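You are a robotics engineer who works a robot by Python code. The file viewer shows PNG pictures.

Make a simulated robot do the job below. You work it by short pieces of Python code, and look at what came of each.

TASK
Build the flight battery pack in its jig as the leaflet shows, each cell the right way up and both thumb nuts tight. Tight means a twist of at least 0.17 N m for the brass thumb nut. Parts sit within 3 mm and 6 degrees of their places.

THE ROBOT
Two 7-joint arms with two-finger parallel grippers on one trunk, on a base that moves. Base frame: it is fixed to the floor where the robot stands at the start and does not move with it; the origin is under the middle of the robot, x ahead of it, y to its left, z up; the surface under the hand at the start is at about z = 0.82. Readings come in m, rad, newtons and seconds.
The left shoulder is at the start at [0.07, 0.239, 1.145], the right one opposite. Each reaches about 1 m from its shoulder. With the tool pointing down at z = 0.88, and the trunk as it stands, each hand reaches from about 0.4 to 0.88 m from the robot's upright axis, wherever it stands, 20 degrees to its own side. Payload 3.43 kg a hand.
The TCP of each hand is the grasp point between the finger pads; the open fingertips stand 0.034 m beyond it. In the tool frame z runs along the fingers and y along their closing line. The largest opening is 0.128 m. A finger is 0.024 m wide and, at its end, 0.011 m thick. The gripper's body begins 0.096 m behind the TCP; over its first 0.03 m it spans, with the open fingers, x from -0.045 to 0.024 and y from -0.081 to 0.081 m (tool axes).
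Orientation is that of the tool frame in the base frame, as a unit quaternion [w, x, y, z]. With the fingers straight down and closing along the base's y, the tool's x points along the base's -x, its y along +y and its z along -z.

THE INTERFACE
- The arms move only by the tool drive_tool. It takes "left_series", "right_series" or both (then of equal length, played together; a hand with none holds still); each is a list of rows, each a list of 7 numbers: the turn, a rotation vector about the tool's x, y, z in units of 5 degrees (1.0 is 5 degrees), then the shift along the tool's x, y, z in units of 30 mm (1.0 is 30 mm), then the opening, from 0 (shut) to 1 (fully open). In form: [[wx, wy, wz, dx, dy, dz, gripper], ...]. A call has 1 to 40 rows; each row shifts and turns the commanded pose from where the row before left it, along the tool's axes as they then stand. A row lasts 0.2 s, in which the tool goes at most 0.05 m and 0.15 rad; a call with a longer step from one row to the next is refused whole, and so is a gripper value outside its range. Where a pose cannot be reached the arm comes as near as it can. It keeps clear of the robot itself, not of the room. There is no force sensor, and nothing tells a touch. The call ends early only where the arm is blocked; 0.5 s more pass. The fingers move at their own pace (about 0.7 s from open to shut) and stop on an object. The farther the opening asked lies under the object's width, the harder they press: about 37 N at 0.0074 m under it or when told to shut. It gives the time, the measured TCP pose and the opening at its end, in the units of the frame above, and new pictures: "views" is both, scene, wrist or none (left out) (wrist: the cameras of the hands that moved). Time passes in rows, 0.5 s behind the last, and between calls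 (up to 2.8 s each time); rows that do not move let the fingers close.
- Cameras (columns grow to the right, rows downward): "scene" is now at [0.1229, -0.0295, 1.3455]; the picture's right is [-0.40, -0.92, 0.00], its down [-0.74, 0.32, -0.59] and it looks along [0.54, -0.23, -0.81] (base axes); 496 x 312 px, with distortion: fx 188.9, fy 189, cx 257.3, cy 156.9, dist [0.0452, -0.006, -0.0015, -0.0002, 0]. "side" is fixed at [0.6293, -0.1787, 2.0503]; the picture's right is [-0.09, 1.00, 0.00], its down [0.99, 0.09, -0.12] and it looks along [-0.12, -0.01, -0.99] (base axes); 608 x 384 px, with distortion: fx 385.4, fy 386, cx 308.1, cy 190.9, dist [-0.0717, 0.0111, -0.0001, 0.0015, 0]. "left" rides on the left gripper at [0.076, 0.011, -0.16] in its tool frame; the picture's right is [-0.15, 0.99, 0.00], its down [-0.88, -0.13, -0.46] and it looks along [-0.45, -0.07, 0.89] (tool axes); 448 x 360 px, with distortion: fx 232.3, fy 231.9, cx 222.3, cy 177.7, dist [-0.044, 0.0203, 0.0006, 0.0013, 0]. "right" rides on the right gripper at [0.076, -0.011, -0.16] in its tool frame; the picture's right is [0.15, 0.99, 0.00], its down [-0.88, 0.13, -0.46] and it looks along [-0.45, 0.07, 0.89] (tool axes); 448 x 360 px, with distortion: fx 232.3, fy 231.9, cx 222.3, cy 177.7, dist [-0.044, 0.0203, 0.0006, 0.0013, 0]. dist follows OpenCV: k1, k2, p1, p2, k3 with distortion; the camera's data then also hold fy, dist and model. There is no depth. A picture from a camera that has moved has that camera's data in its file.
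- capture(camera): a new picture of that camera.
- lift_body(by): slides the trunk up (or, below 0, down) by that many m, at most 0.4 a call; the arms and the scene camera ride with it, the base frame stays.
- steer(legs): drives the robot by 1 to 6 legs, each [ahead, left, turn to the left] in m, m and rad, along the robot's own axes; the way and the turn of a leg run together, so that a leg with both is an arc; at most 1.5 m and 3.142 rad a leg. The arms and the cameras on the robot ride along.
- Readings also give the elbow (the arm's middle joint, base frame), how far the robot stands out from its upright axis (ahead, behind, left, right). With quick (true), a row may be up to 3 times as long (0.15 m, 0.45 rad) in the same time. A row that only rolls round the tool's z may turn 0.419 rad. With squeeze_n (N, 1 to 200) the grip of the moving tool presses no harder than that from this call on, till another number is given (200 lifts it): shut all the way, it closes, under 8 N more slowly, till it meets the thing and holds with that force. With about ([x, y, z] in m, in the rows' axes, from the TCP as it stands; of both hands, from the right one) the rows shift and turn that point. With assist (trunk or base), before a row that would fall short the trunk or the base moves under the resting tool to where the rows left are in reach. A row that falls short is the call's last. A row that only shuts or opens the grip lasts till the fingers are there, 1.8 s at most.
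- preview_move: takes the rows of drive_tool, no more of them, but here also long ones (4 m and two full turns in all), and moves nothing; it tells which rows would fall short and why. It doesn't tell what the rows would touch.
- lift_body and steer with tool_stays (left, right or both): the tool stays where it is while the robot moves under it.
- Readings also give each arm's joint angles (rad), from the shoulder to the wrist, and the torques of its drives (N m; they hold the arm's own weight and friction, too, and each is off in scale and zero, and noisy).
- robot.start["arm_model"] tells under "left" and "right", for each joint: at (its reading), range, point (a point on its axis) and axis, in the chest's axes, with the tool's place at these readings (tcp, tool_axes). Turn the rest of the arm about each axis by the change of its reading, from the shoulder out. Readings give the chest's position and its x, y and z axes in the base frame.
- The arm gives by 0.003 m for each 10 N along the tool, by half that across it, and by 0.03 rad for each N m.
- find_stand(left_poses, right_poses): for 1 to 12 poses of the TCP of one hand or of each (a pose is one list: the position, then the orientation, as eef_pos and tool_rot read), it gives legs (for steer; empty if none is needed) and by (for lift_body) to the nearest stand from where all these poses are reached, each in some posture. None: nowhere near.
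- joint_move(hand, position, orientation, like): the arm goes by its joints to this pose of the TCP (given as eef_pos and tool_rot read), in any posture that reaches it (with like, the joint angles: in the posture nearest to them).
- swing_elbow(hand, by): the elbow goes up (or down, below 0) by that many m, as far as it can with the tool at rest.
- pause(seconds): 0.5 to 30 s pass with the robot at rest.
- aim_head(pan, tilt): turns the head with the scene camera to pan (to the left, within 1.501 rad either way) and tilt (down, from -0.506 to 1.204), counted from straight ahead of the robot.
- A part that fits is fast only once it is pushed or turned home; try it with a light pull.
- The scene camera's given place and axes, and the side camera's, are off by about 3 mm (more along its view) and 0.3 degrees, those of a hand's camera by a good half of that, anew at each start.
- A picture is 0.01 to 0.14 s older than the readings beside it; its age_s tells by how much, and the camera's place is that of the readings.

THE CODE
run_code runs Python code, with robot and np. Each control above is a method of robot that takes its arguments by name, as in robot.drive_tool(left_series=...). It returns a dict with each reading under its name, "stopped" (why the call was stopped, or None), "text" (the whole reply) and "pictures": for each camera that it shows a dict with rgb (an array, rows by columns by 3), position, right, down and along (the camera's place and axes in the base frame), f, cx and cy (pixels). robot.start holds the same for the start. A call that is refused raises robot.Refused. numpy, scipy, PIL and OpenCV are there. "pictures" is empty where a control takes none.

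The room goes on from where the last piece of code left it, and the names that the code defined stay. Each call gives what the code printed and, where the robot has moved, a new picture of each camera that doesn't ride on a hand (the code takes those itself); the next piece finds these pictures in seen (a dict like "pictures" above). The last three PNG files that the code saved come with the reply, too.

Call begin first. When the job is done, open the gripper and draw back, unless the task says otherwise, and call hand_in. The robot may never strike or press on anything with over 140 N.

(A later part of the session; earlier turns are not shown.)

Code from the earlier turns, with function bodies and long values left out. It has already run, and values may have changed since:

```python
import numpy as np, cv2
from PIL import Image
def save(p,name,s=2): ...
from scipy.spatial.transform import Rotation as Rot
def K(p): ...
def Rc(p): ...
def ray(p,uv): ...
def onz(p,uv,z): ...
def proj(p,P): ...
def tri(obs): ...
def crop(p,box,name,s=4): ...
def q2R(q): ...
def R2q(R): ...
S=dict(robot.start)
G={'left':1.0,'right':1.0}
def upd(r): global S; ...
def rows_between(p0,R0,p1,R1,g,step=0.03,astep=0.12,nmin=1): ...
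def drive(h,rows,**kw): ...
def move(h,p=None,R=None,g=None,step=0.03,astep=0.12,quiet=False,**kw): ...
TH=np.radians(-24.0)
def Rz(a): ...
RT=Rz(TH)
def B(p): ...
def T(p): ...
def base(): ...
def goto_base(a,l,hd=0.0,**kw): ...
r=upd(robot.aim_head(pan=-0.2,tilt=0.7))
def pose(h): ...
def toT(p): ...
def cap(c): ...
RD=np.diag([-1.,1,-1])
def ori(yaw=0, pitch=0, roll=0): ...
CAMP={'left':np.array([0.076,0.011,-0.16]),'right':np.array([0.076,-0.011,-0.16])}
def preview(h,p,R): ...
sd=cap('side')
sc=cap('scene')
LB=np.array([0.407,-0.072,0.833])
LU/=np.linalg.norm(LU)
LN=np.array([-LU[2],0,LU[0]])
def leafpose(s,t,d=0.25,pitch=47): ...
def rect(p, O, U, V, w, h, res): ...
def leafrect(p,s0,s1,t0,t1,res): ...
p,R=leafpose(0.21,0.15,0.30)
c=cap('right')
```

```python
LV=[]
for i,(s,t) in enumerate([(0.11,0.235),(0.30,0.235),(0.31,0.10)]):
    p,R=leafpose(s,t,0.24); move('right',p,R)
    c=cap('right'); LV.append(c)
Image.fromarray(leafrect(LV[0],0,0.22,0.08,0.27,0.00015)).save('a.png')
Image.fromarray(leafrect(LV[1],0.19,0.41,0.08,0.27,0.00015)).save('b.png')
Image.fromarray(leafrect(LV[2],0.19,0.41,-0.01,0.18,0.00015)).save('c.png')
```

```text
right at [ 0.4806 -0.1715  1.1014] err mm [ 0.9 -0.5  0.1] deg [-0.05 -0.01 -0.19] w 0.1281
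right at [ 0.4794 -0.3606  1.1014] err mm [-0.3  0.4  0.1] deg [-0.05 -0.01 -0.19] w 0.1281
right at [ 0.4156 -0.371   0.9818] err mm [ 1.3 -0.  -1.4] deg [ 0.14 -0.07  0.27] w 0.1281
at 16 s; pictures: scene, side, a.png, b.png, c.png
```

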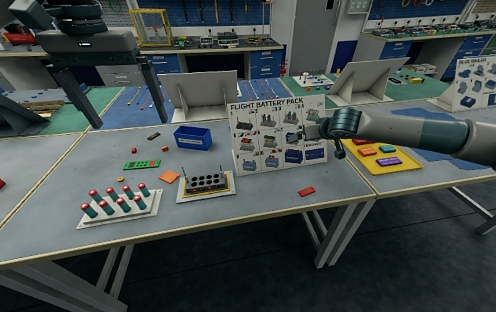

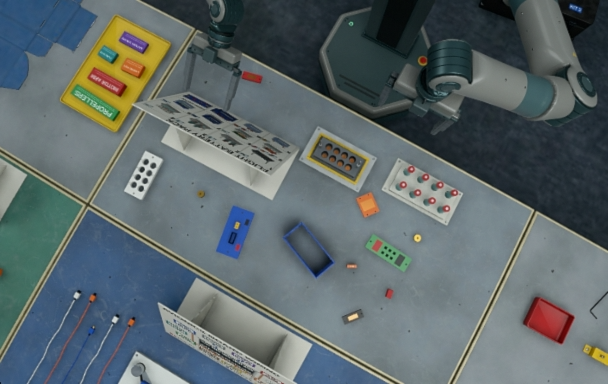

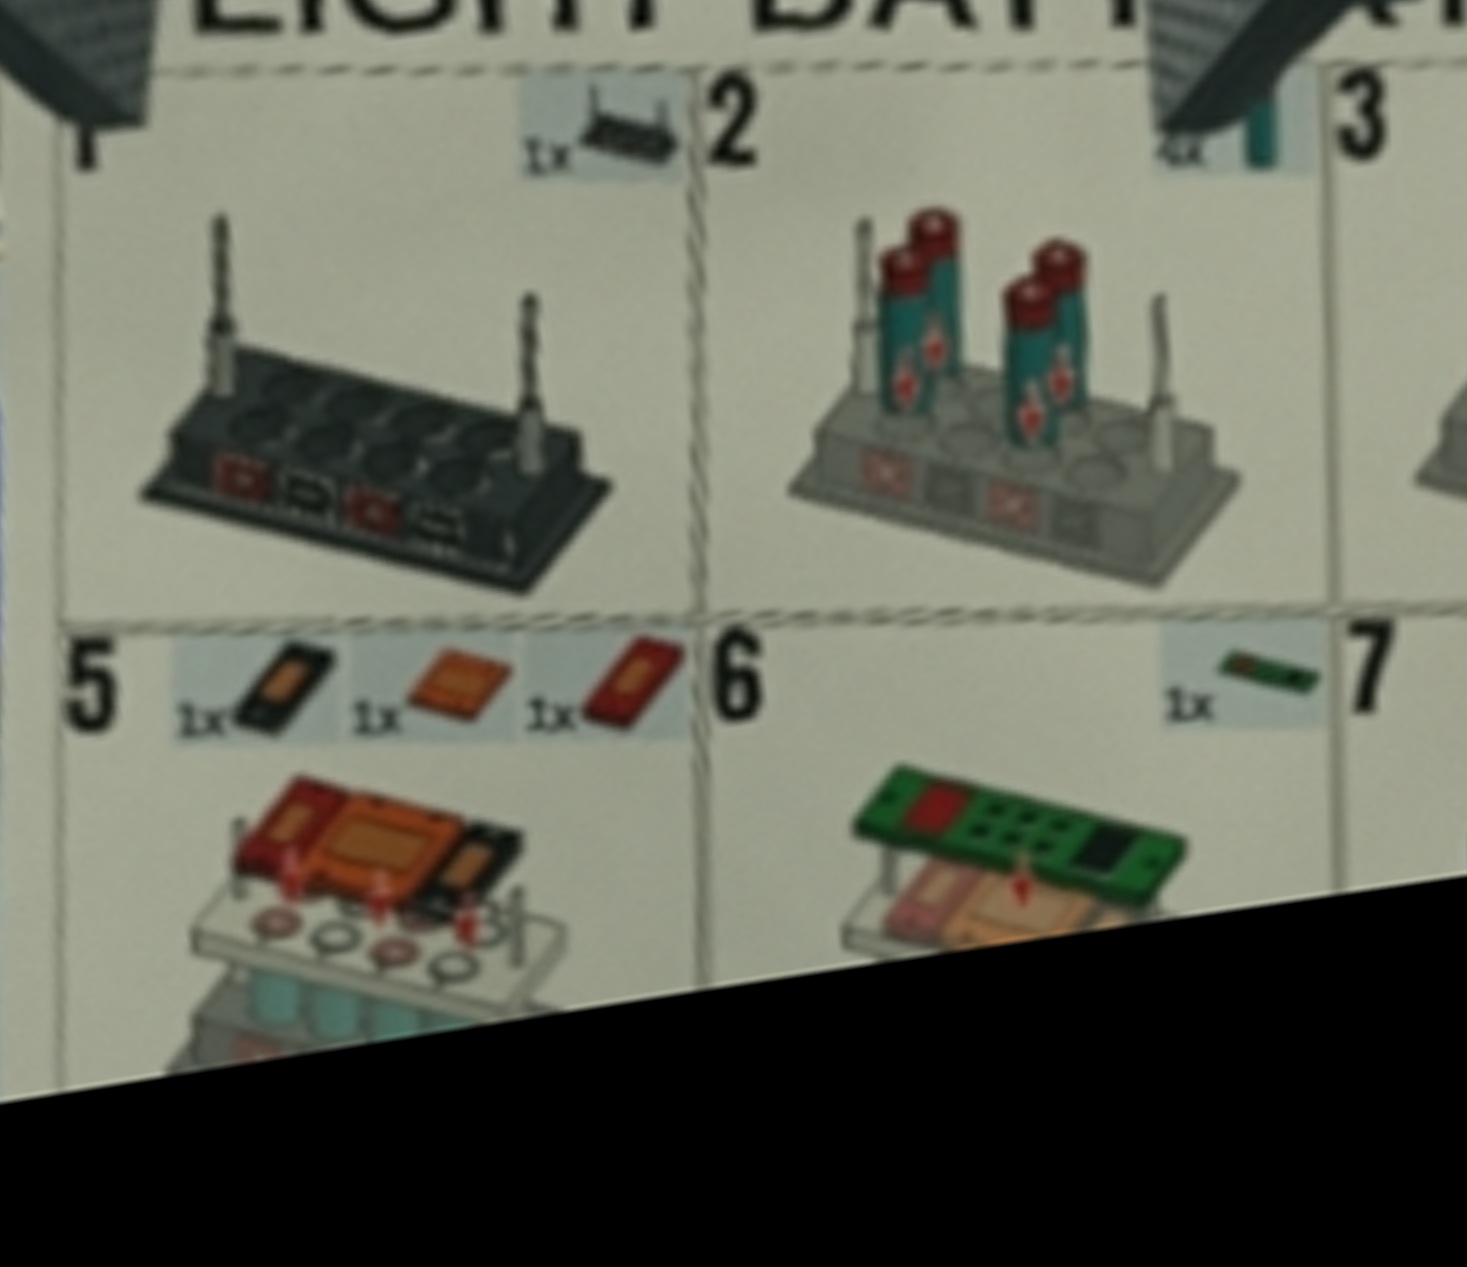

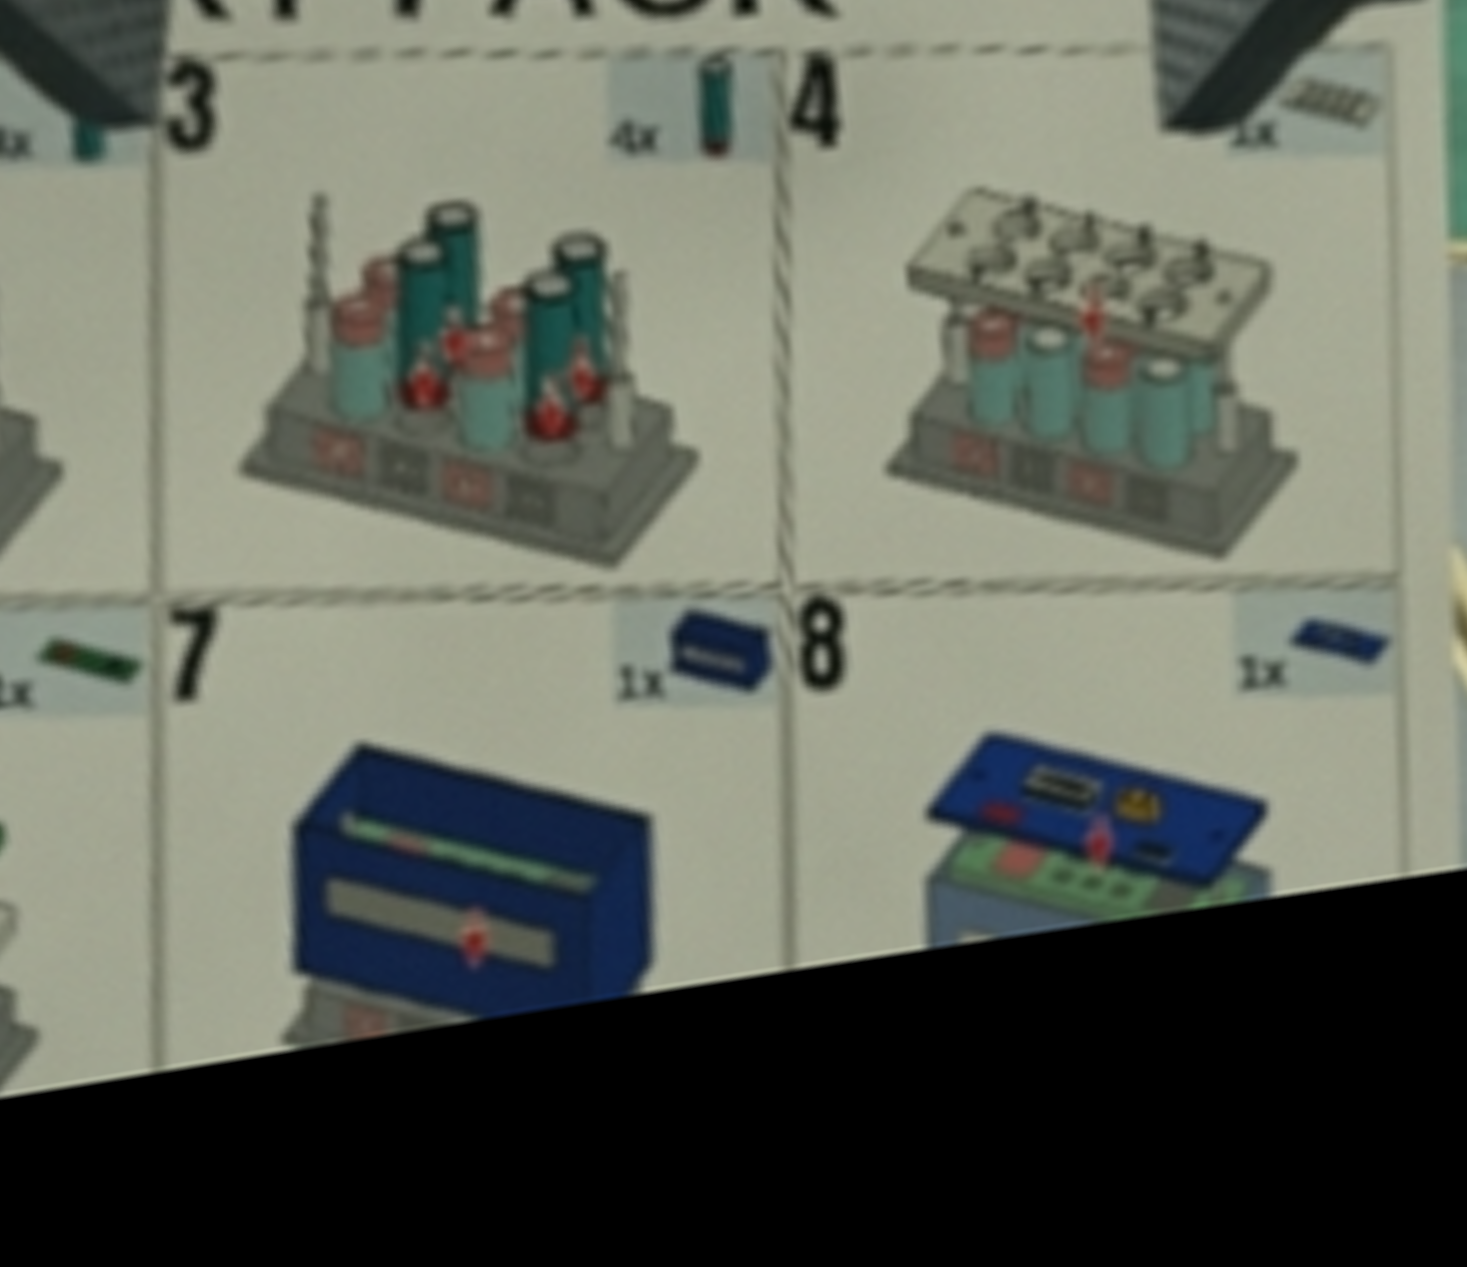

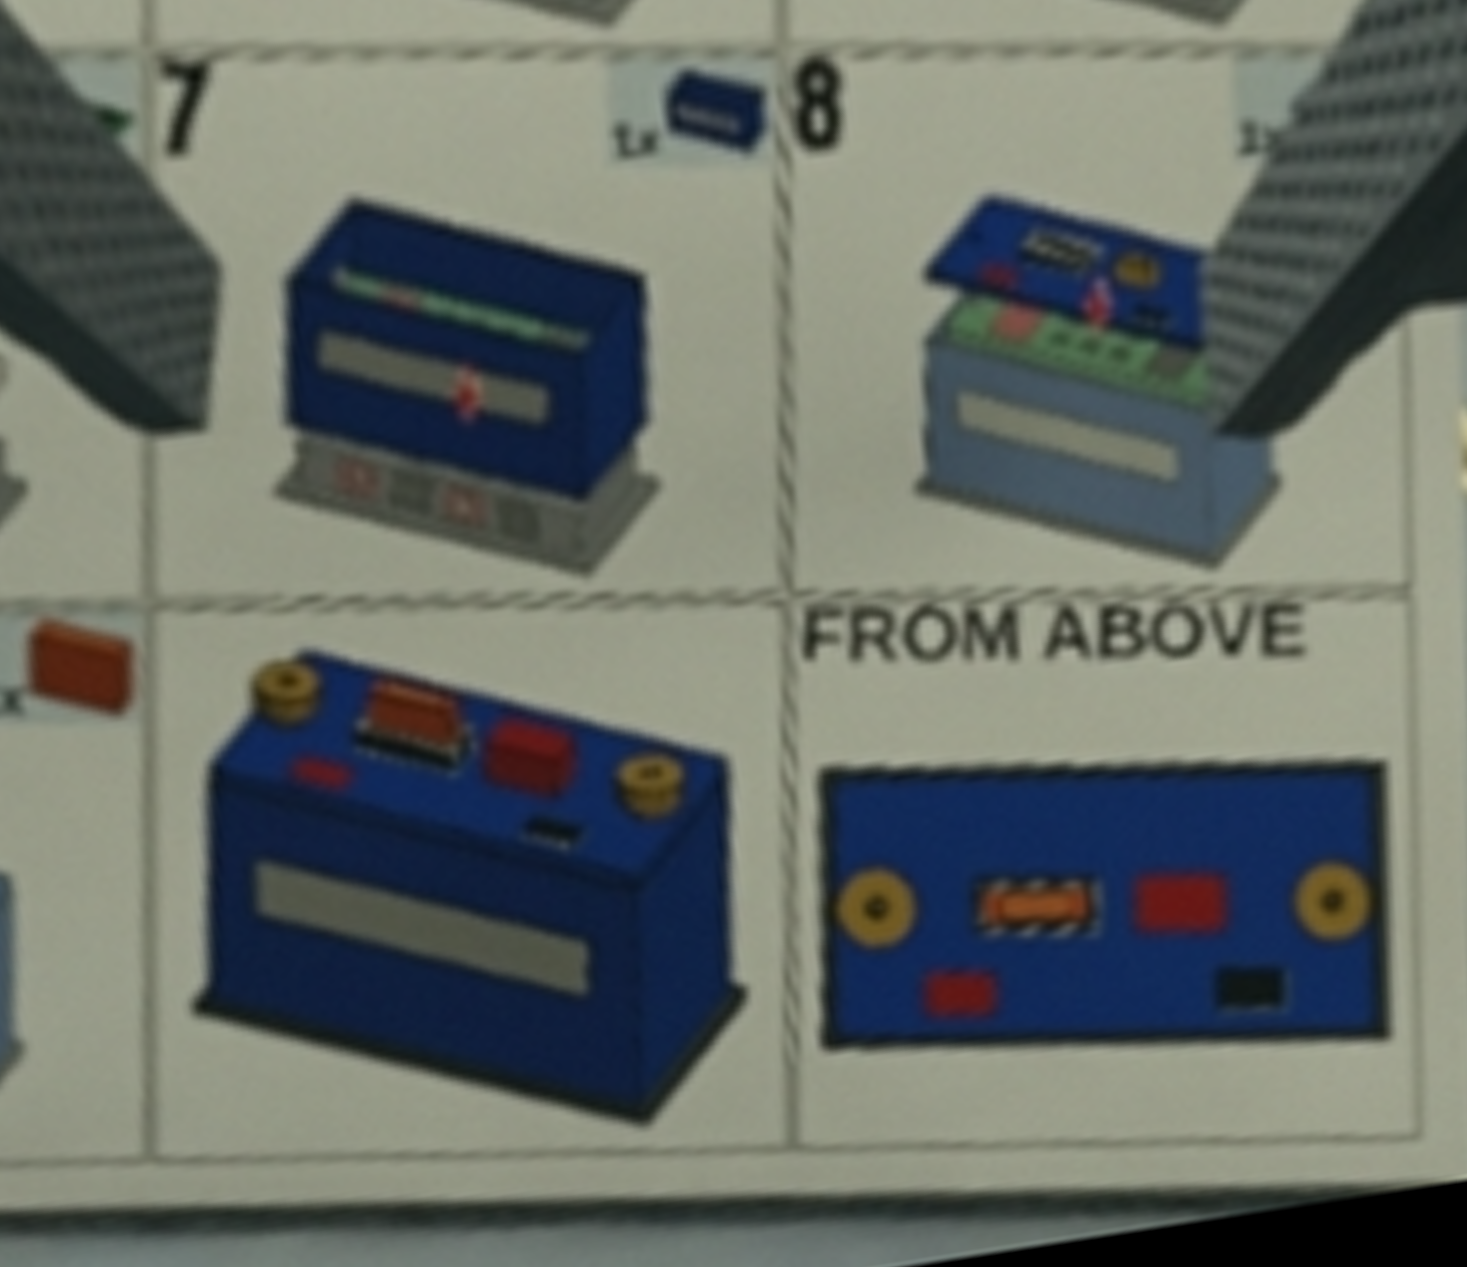

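```python
p,R=leafpose(0.11,0.13,0.24); move('right',p,R)
c=cap('right'); LV.append(c)
Image.fromarray(leafrect(c,0,0.21,0.08,0.18,0.00013)).save('a.png')
p,R=leafpose(0.11,0.07,0.24); move('right',p,R)
c=cap('right'); LV.append(c)
Image.fromarray(leafrect(c,0,0.21,0.0,0.10,0.00013)).save('b.png')
move('right',[0.30,-0.30,1.05],ori(0,10))
c=cap('right'); save(np.rot90(c['rgb'],2).copy(),'c.png',3)
```

```text
right at [ 0.4295 -0.1703  1.0101] err mm [0.6 0.7 0.6] deg [-0.03  0.1  -0.3 ] w 0.1281
right at [ 0.401  -0.1707  0.9576] err mm [1.2 0.3 0.6] deg [0.03 0.16 0.12] w 0.1281
right at [ 0.2994 -0.3036  1.0485] err mm [-0.6 -3.6 -1.5] deg [ 0.56 -0.54  0.41] w 0.1281
at 21 s; pictures: scene, side, a.png, b.png, c.png
```

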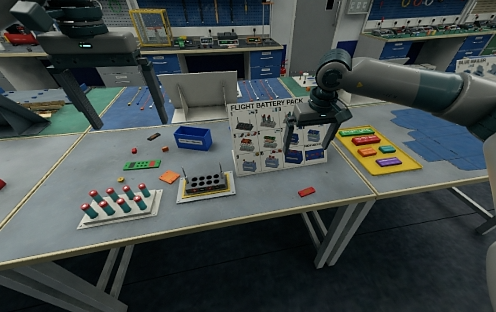

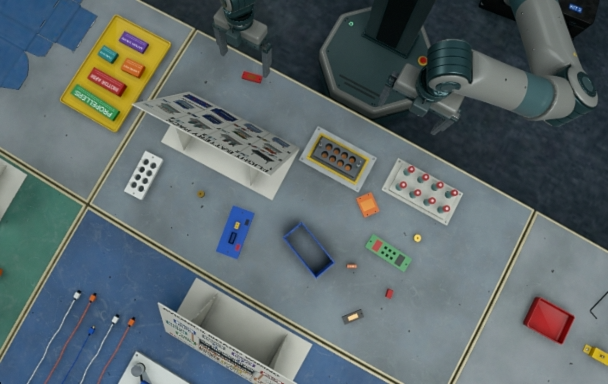

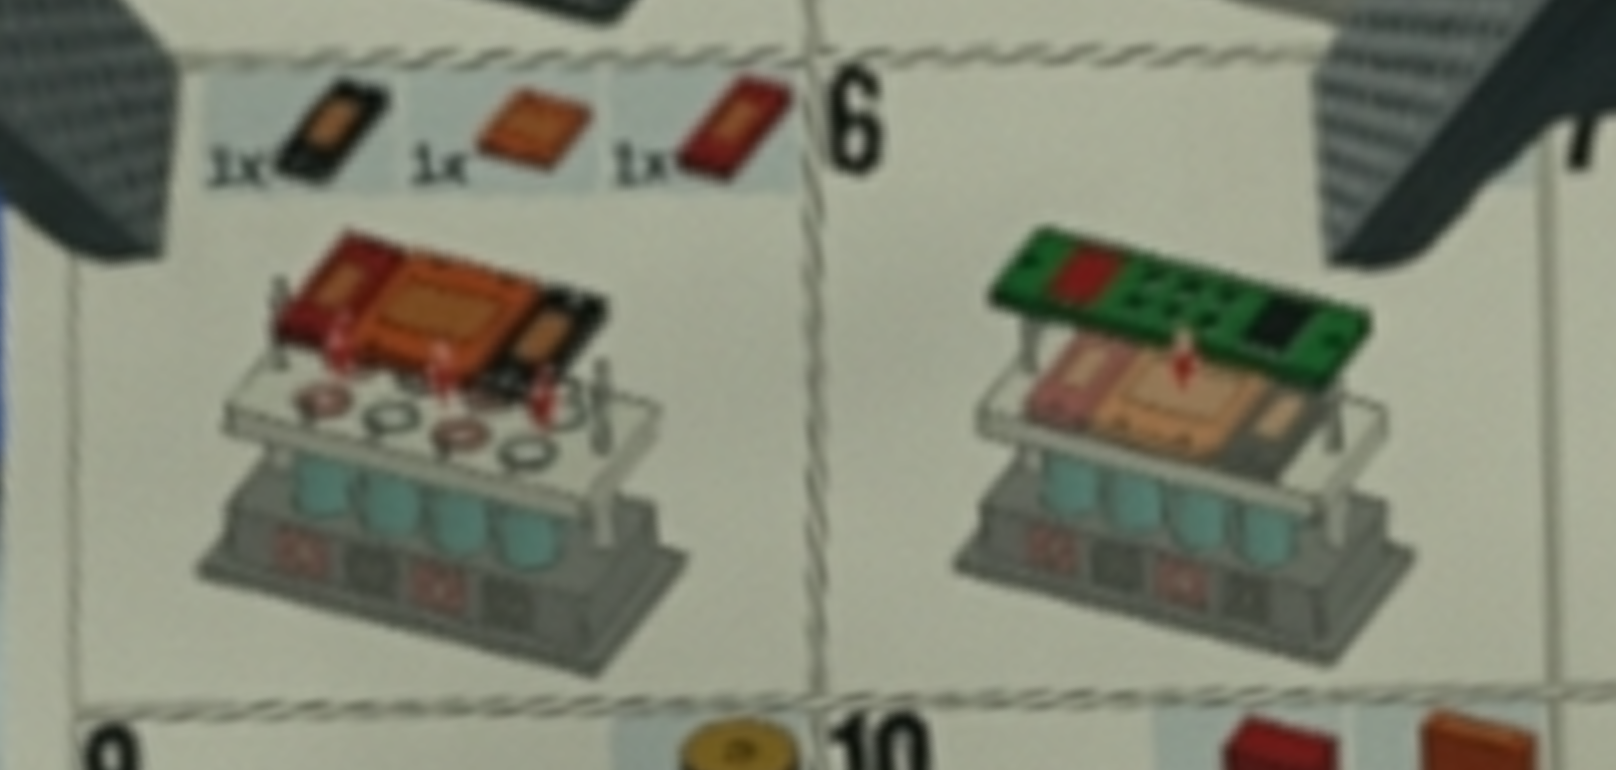

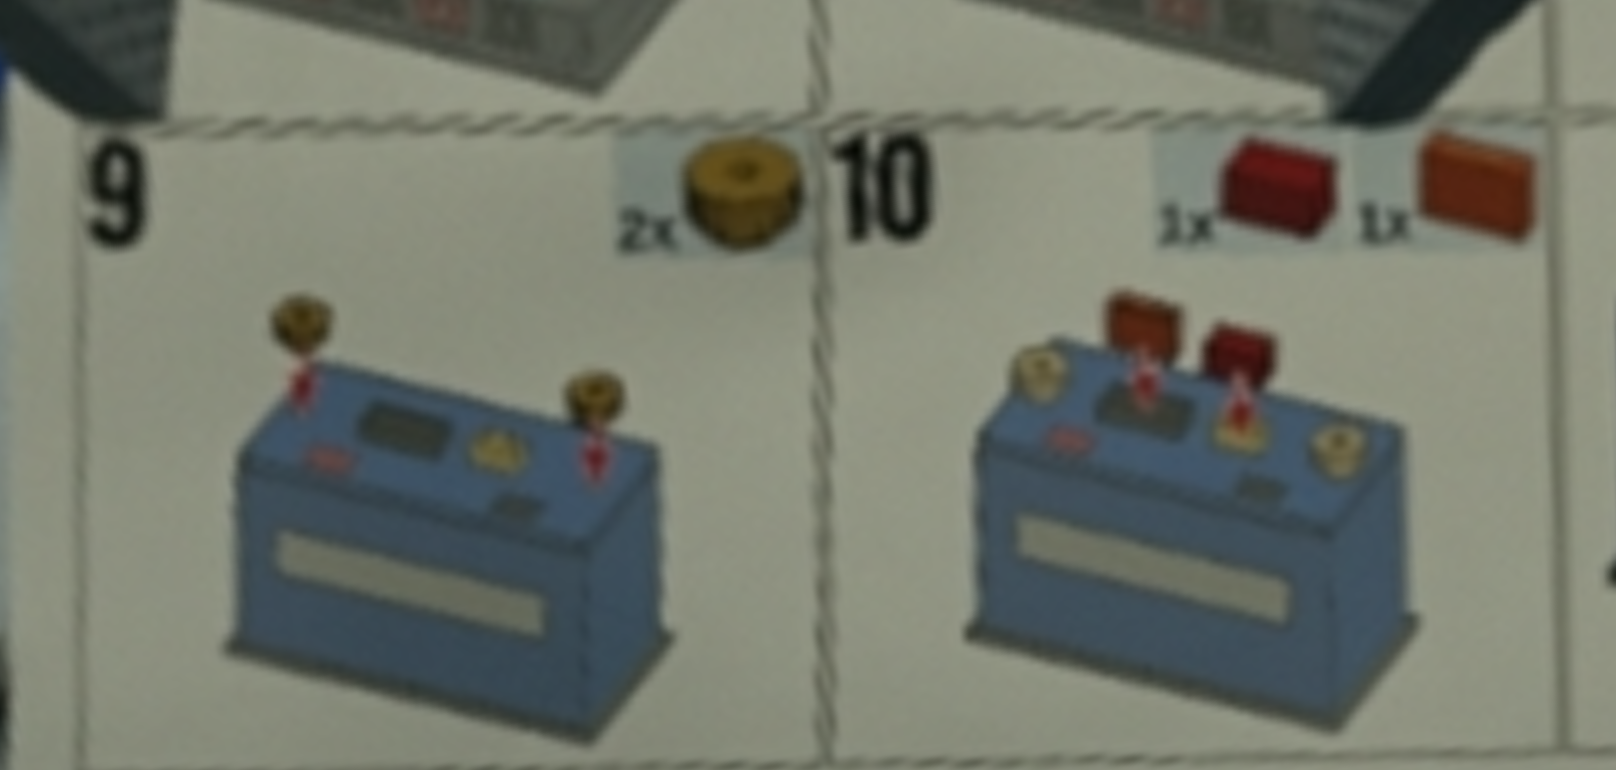

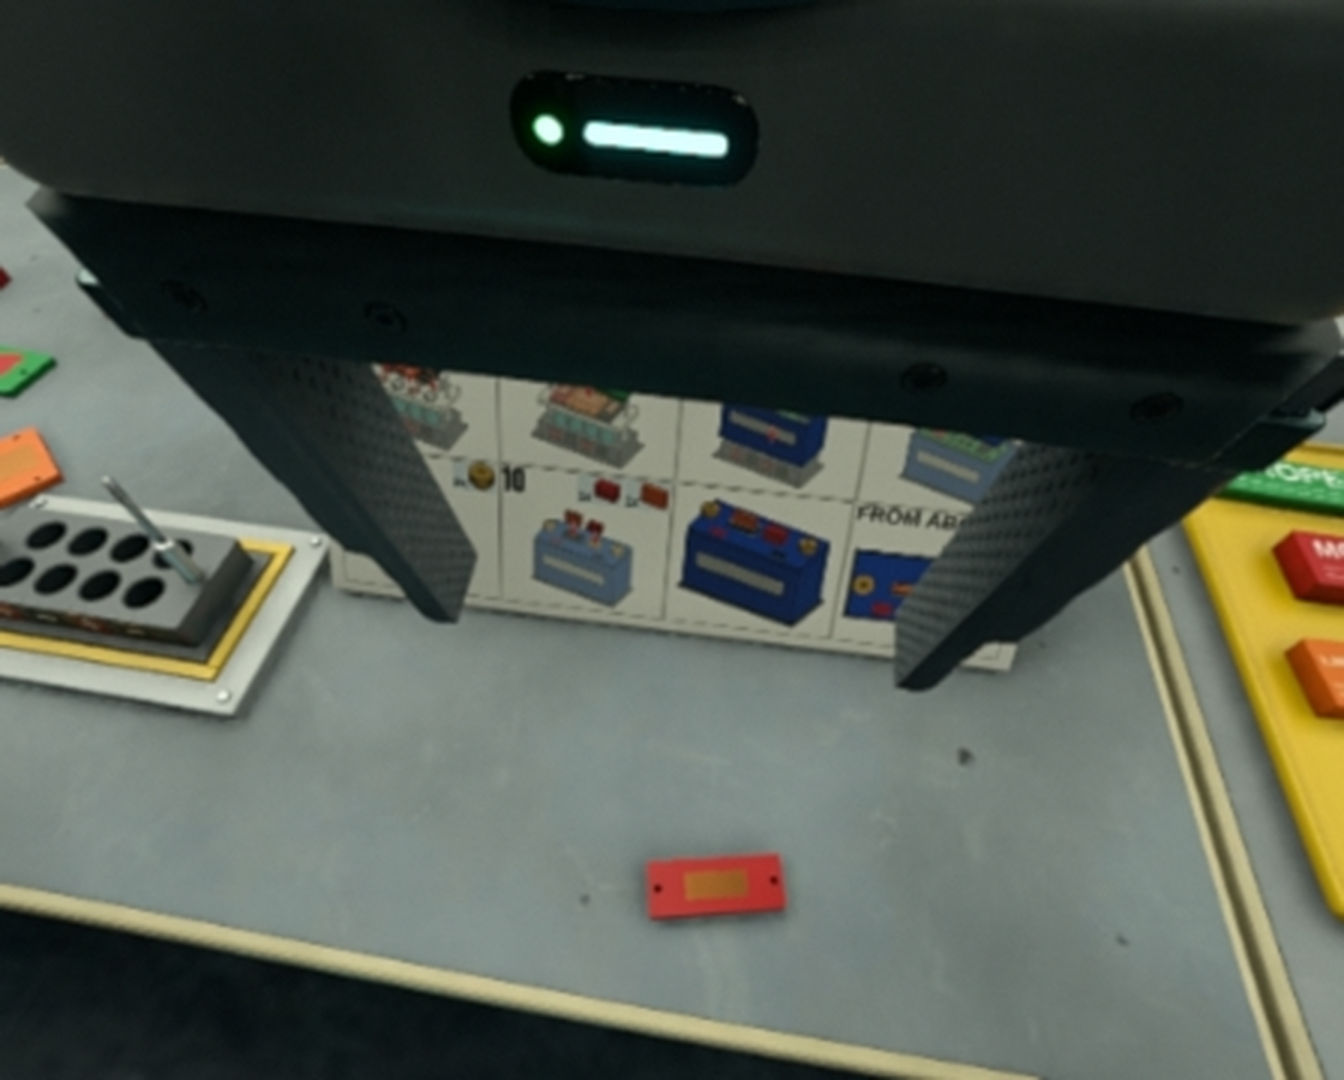

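```python
for c in LV+[cap('right'),cap('right')]:
    print((c['Rt'].T@(c['position']-c['tcp']))*1000, np.degrees(Rot.from_matrix(c['Rt'].T@Rc(c).T).as_rotvec()))
move('right',[0.22,-0.22,1.15],ori(0,10))
goto_base(-0.22,0.11)
print(S['text'])
```

```text
[  76.9682   -9.4938 -159.5423] [-22.2667 -19.3237  79.9914]
[  75.1949  -12.3454 -157.1962] [-22.3489 -19.1825  79.9955]
[  76.0781   -9.6947 -159.9479] [-22.2246 -19.2493  79.9519]
[  76.6776  -10.2457 -158.6052] [-22.3562 -19.2606  80.0002]
[  78.8683  -11.1901 -158.216 ] [-22.4543 -19.233   79.9098]
[  75.7506   -9.1068 -158.8452] [-22.0328 -19.2695  79.9497]
[  75.7506   -9.1068 -158.8452] [-22.0328 -19.2695  79.9497]
right at [ 0.2204 -0.2159  1.1477] err mm [ 0.4  4.1 -2.3] deg [-0.63  0.36 -0.28] w 0.1281
base [-0.2122  0.1076 -0.2934]
clock: 25.0
left_eef_pos: [0.4637, 0.125, 1.212]
left_tool_rot: [-0.002, 0.21, 0.978, 0.0]
left_gripper_width: 0.1279
left_joint angles: [1.824, 0.595, -1.241, 1.644, -1.304, 2.014, -1.995]
left_joint torques: [27.6, -1.0, 6.47, 2.39, -0.17, -0.37, 0.42]
left_elbow: [0.428, 0.4256, 1.2985]
right_eef_pos: [0.2491, -0.1948, 1.1484]
right_tool_rot: [0.079, 0.21, 0.974, -0.022]
right_gripper_width: 0.1281
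right_joint angles: [1.866, 0.726, -1.388, 2.079, -1.358, 1.766, -1.759]
right_joint torques: [20.86, -2.16, 8.16, -2.54, 0.09, 0.17, 0.09]
right_elbow: [0.0003, -0.4319, 1.2988]
trunk travel left (down, up): [-0.675, 0.265]
robot x, y, heading: [-0.1501, 0.1846, -0.424]
stands out: [0.641, 0.299, 0.538, 0.573]
chest position: [-0.1454, 0.1866, 1.195]
chest axes: [[0.9117, -0.4108, -0.005], [0.4108, 0.9117, -0.0009], [0.0049, -0.0012, 1.0]]
head pan, tilt: [-0.199, 0.698]
at 25 s; pictures: scene, side
```

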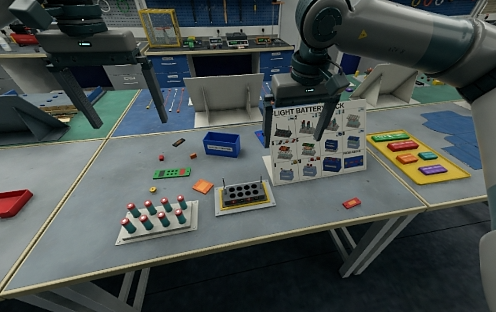

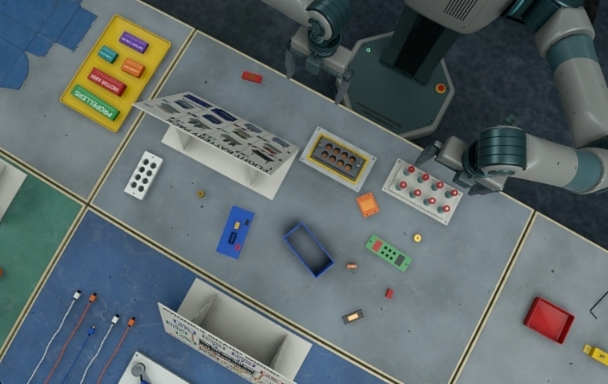

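```python
CMD={h:pose(h) for h in ('left','right')}
def apply_rows(pR,rows):
    p,R=pR; p=p.copy()
    for r in rows:
        p=p+R@(np.array(r[3:6])*0.03); R=R@Rot.from_rotvec(np.radians(5)*np.array(r[:3])).as_matrix()
    return p,R
def drive(h,rows,**kw):
    r=None
    for i in range(0,len(rows),40):
        r=upd(robot.drive_tool(**{h+'_series':rows[i:i+40]},**kw))
        if r['stopped']:
            CMD[h]=pose(h); break
        CMD[h]=apply_rows(CMD[h],rows[i:i+40])
    return r
def rdeg(R): return np.degrees(Rot.from_matrix(R).as_rotvec())
def move(h,p=None,R=None,g=None,step=0.03,astep=0.12,quiet=False,hold=0,**kw):
    p0,R0=CMD[h]
    p=p0 if p is None else np.array(p,float); R=R0 if R is None else R
    if g is not None: G[h]=g
    r=drive(h,rows_between(p0,R0,p,R,G[h],step,astep)+[[0,0,0,0,0,0,float(G[h])]]*hold,**kw)
    p1,R1=pose(h)
    if not quiet: print(h,'at',p1,'err mm',np.round((p1-p)*1000,1),'deg',np.round(rdeg(R1@R.T),2),'w',S[h+'_gripper_width'])
    return r
def preview(h,p,R):
    p0,R0=CMD[h]; r=robot.preview_move(**{h+'_series':rows_between(p0,R0,np.array(p,float),R,G[h],0.045,0.14)[:40]}); print(r['text'][:700]); return r
def up(c,name,s=3): save(np.rot90(c['rgb'],2).copy(),name,s)
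move('left',[0.37,0.345,0.97],ori(0,0),hold=2)
c=cap('left'); up(c,'a.png'); CL=[c]
print(S['left_joint angles'],S['left_elbow'])
move('left',[0.37,0.345,1.0],ori(0,0))
move('left',[0.40,0.075,1.0],ori(0,0),hold=2)
c=cap('left'); up(c,'b.png'); CL.append(c)
print(S['text'])
```

```text
left at [0.3701 0.3439 0.97  ] err mm [ 0.1 -1.1  0. ] deg [-0.02  0.11 -0.24] w 0.1279
[1.66, 0.789, -1.653, 1.881, -1.518, 1.532, -2.051] [0.4216, 0.4988, 1.2207]
left at [0.369  0.3434 1.0006] err mm [-1.  -1.6  0.6] deg [-0.02  0.11 -0.24] w 0.1279
left at [0.3961 0.0724 1.    ] err mm [-3.9 -2.6  0. ] deg [ 0.16 -0.2   0.46] w 0.1279
clock: 32.2
left_eef_pos: [0.3913, -0.095, 1.0]
left_tool_rot: [0.002, 0.204, 0.979, 0.001]
left_gripper_width: 0.1279
left_joint angles: [1.676, 0.185, -1.6, 1.518, -1.475, 1.566, -1.799]
left_joint torques: [30.65, 0.86, 8.34, 2.31, -0.34, -0.34, 0.32]
left_elbow: [0.418, 0.2433, 1.2377]
right_eef_pos: [0.2465, -0.195, 1.1485]
right_tool_rot: [0.08, 0.211, 0.974, -0.022]
right_gripper_width: 0.1281
right_joint angles: [1.868, 0.726, -1.386, 2.079, -1.356, 1.766, -1.759]
right_joint torques: [19.89, -2.32, 8.04, -2.87, -0.03, 0.04, 0.03]
right_elbow: [0.004, -0.4279, 1.2984]
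left joints allow a turn about the tool's z of: [1.047, -4.887]
trunk travel left (down, up): [-0.675, 0.265]
robot x, y, heading: [-0.1502, 0.1845, -0.424]
stands out: [0.658, 0.299, 0.349, 0.576]
chest position: [-0.1463, 0.1839, 1.1938]
chest axes: [[0.9115, -0.4112, -0.0045], [0.4112, 0.9115, 0.0009], [0.0037, -0.0027, 1.0]]
head pan, tilt: [-0.199, 0.698]
at 32 s; pictures: scene, side, a.png, b.png
```

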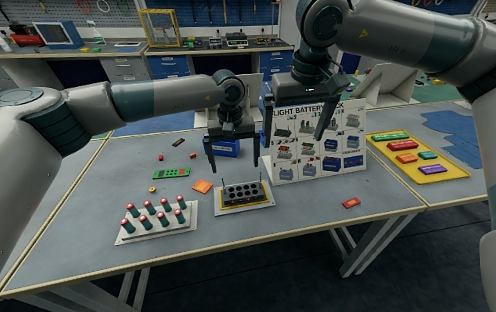

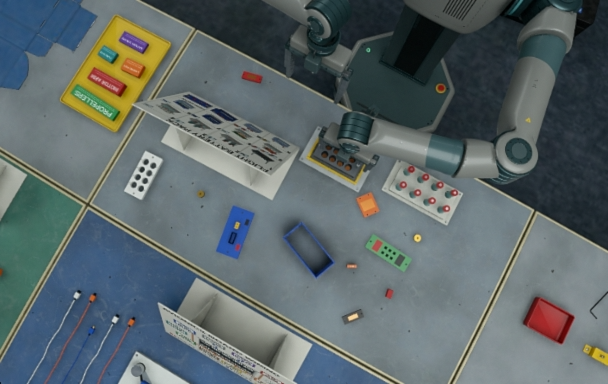

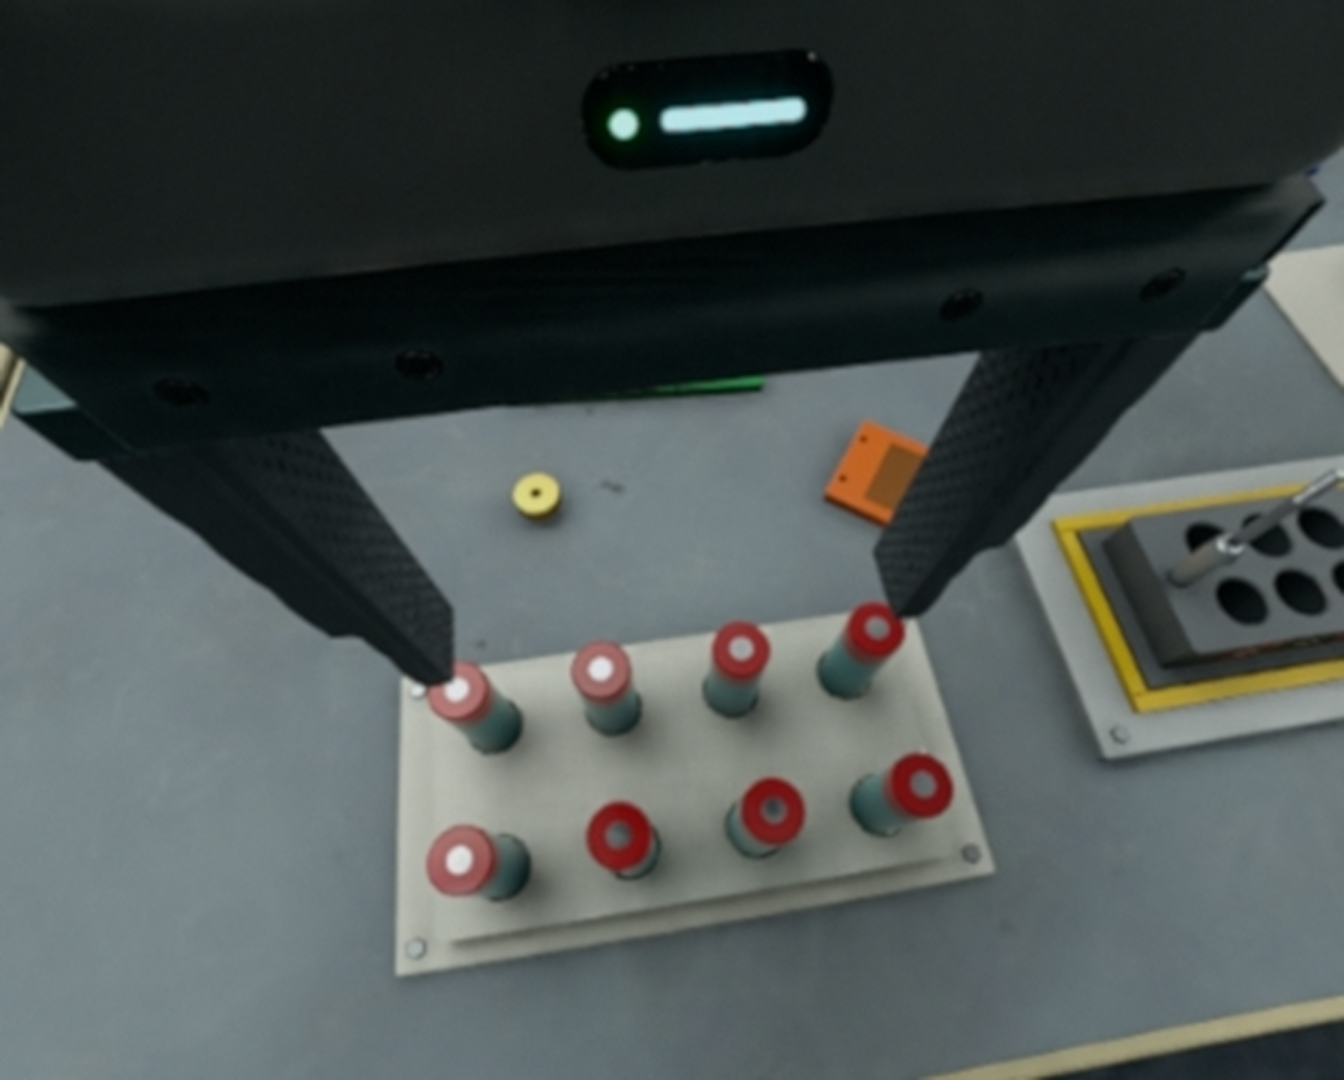

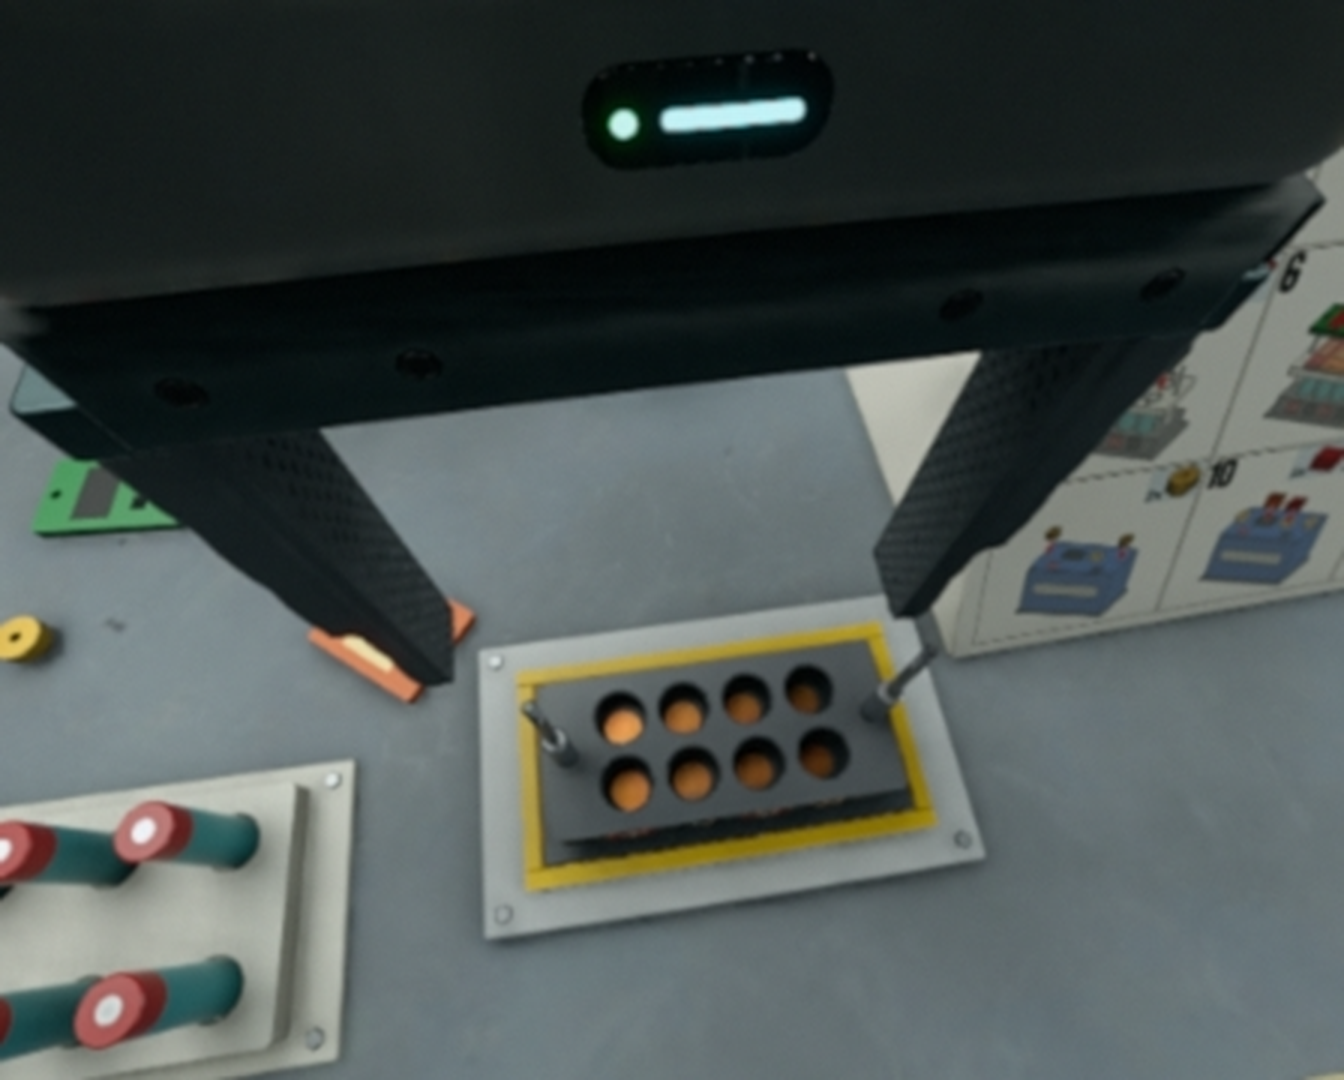

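```python
def un(u,v,s=3): return (447-((u+0.5)/s-0.5), 359-((v+0.5)/s-0.5))
print(tri([(CL[0],un(877,627)),(CL[1],un(143,831))]), tri([(CL[0],un(923,784)),(CL[1],un(108,1011))]))
print(tri([(CL[0],un(1119,735)),(CL[1],un(504,914))]), tri([(CL[0],un(970,853)),(CL[1],un(315,1037))]))
print(tri([(CL[0],un(1242,600)),(CL[1],un(627,780))]), tri([(CL[0],un(1336,474)),(CL[1],un(530,708))]),tri([(CL[0],un(1228,546)),(CL[1],un(555,742))]))
def lookpose(h,target,R,d=0.26,ang=12):
    v=np.array([-np.sin(np.radians(ang)),0,np.cos(np.radians(ang))])
    return np.array(target)-R@(CAMP[h]+v*d)
RC=np.array([0.333,0.343,0.89])
move('left',[0.37,0.345,1.0],ori(0,0))
for yaw,pit,d in [(0,20,0.26),(-40,0,0.25),(45,-10,0.25),(90,0,0.25),(135,5,0.27),(180,0,0.25),(180,-20,0.33),(90,15,0.33),(0,-10,0.36)]:
    R=ori(yaw,pit); p=lookpose('left',RC,R,d)
    r=move('left',p,R,hold=3)
    if r['stopped']: break
    CL.append(cap('left'))
im=np.vstack([np.hstack([c['rgb'] for c in CL[i:i+3]]) for i in (2,5,8)]); save(im,'a.png',1)
```

```text
(array([0.3691, 0.2709, 0.894 ]), [0.0007141085571069985, 0.0007141085571069415]) (array([0.314 , 0.2709, 0.8939]), [0.0006268461908337289, 0.000626846190833664])
(array([0.3254, 0.1564, 0.8288]), [0.0004418671467842743, 0.00044186714678412297]) (array([0.2908, 0.2349, 0.8242]), [0.0003307483099926098, 0.0003307483099926209])
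(array([0.3683, 0.0971, 0.8578]), [0.0001872406051061671, 0.00018724060510616245]) (array([0.3822, 0.1215, 0.941 ]), [0.0007551289185484147, 0.0007551289185485323]) (array([0.3815, 0.1214, 0.8901]), [0.0005860124429116292, 0.0005860124429116698])
left at [0.3672 0.3431 0.9995] err mm [-2.8 -1.9 -0.5] deg [ 0.16 -0.2   0.46] w 0.1279
left at [0.3189 0.3303 0.987 ] err mm [-2.4 -1.7  0.9] deg [ 0.03 -0.25  0.2 ] w 0.1279
left at [0.3422 0.3174 0.9766] err mm [-2.2 -1.7  2.1] deg [ 0.    0.   -0.01] w 0.1279
left at [0.3666 0.3619 0.9706] err mm [-1.3 -0.4  1.5] deg [-0.03  0.03  0.06] w 0.1279
left at [0.3426 0.3667 0.9758] err mm [-1.4 -0.3  1.3] deg [-0.07  0.32  0.01] w 0.1279
left at [0.332  0.357  0.9973] err mm [-1.2 -1.4  1.9] deg [-0.08  0.03 -0.19] w 0.1279
left at [0.3071 0.3527 0.9757] err mm [-1.9 -1.3  1.2] deg [-0.04 -0.36 -0.13] w 0.1279
left at [0.2692 0.3543 1.0412] err mm [-1.2  0.3  0.8] deg [-0.12  0.18 -0.17] w 0.1279
left at [0.341  0.3062 1.0509] err mm [-3.  -1.8  1.7] deg [0.01 0.1  0.14] w 0.1279
left at [0.3659 0.3305 1.0813] err mm [-1.6 -1.5  2.3] deg [ 0.14 -0.23 -0.12] w 0.1279
at 57 s; pictures: scene, side, a.png
```

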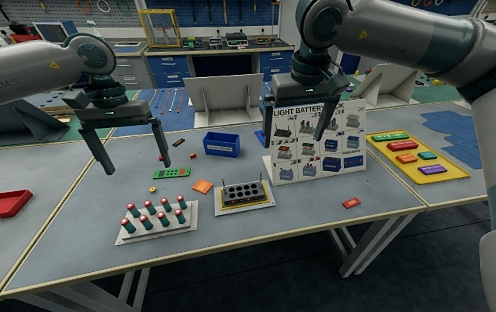

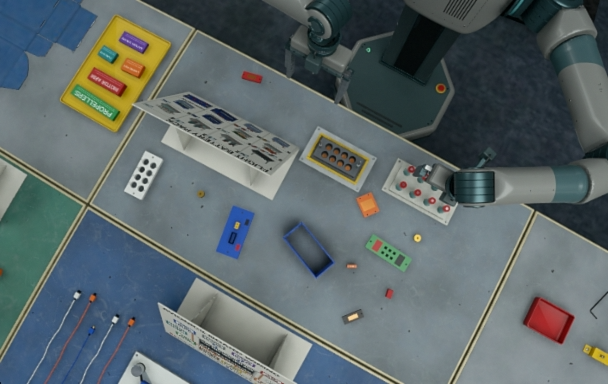

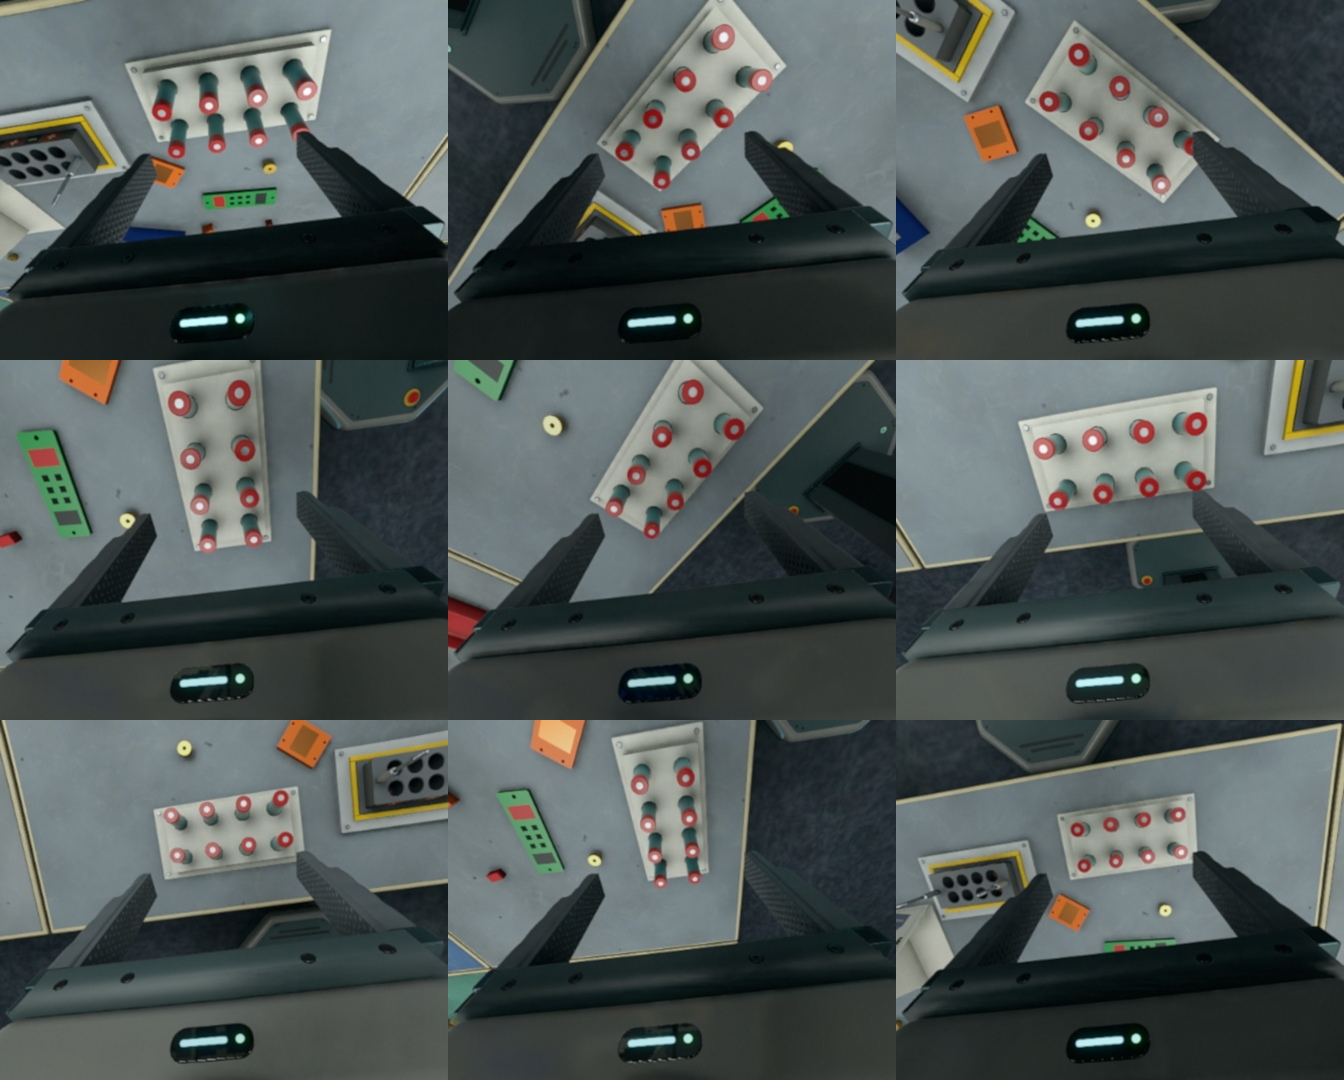

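```python
from scipy import ndimage as ndi, optimize as opt
def top(p,c,z,half,res):
    # view from above: up = +a, left = +l
    return rect(p,[c[0]+half[0],c[1]+half[1],z],[0,-1,0],[-1,0,0],2*half[1]+res/2,2*half[0]+res/2,res)
def button(p,P):
    res=0.0002; half=0.009
    for it in range(2):
        im=top(p,P,P[2],(half,half),res).astype(float)
        red=im[...,0]-0.5*(im[...,1]+im[...,2])
        n=im.shape[0]; yy,xx=np.mgrid[:n,:n]; c0=half/res
        if it==0:
            r=np.hypot(*(np.mgrid[-35:36,-35:36]))*res
            k=np.where(r<0.003,-1.,0)/np.sum(r<0.003)+np.where((r>0.005)&(r<0.007),1.,0)/np.sum((r>0.005)&(r<0.007))
            sc=cv2.filter2D(red,-1,k); sc[np.hypot(yy-c0,xx-c0)*res>0.005]=-99
            j,i=np.unravel_index(sc.argmax(),sc.shape)
            if sc.max()<20: return None
        else:
            rr=np.hypot(yy-c0,xx-c0)*res
            ring=red[(rr>0.0052)&(rr<0.0066)]
            if ring.min()<0.45*np.median(ring): return None
            w=np.clip(np.median(ring)*0.75-red,0,np.median(ring)*0.5)*(rr<0.0058)
            j=(w*yy).sum()/w.sum(); i=(w*xx).sum()/w.sum()
        P=np.array([P[0]+half-j*res,P[1]+half-i*res,P[2]])
    return proj(p,P)
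CELL=np.array([[a,0.271+0.045*i,0.894] for a in (0.369,0.314) for i in range(4)])
print(onz(CL[0],[un(455,690),un(600,668),un(740,650),un(877,627),un(459,859),un(618,834),un(773,809),un(923,784)],0.894))
def obs_of(Cs):
    O=[]
    for k,c in enumerate(Cs):
        for j,P in enumerate(CELL):
            uv=proj(c,P)
            if not(8<uv[0]<440 and 8<uv[1]<230): continue
            b=button(c,P)
            if b is not None: O.append((k,j,b))
    return O
OL=obs_of(CL); print(len(OL),np.bincount([o[0] for o in OL]))
for j in range(8):
    X,e=tri([(CL[k],uv) for k,jj,uv in OL if jj==j]); print(j,X,np.round(np.array(e)*1000,2))
```

```text
[[0.3694 0.4216 0.894 ]
 [0.3698 0.3712 0.894 ]
 [0.3689 0.3215 0.894 ]
 [0.3698 0.2709 0.894 ]
 [0.3148 0.4212 0.894 ]
 [0.3149 0.3712 0.894 ]
 [0.3148 0.3212 0.894 ]
 [0.3146 0.271  0.894 ]]
42 [4 2 4 4 4 4 4 4 4 4 4]
0 [0.369  0.2703 0.8938] [0.93 0.62 0.7  1.18 0.98 0.54 0.4  0.37 1.49 0.87 0.65]
1 [0.3692 0.3203 0.8931] [0.97 0.74 1.13 1.14 0.47 0.4  0.24 1.44 0.74 0.59]
Traceback (most recent call last):
  File "code13", line 39, in <module>
    X,e=tri([(CL[k],uv) for k,jj,uv in OL if jj==j]); print(j,X,np.round(np.array(e)*1000,2))
        ~~~^^^^^^^^^^^^^^^^^^^^^^^^^^^^^^^^^^^^^^^^^
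  File "code2", line 27, in tri
    X=np.linalg.solve(A,b)
numpy.linalg.LinAlgError: Singular matrix
at 57 s; pictures: none, as the robot has not moved
```

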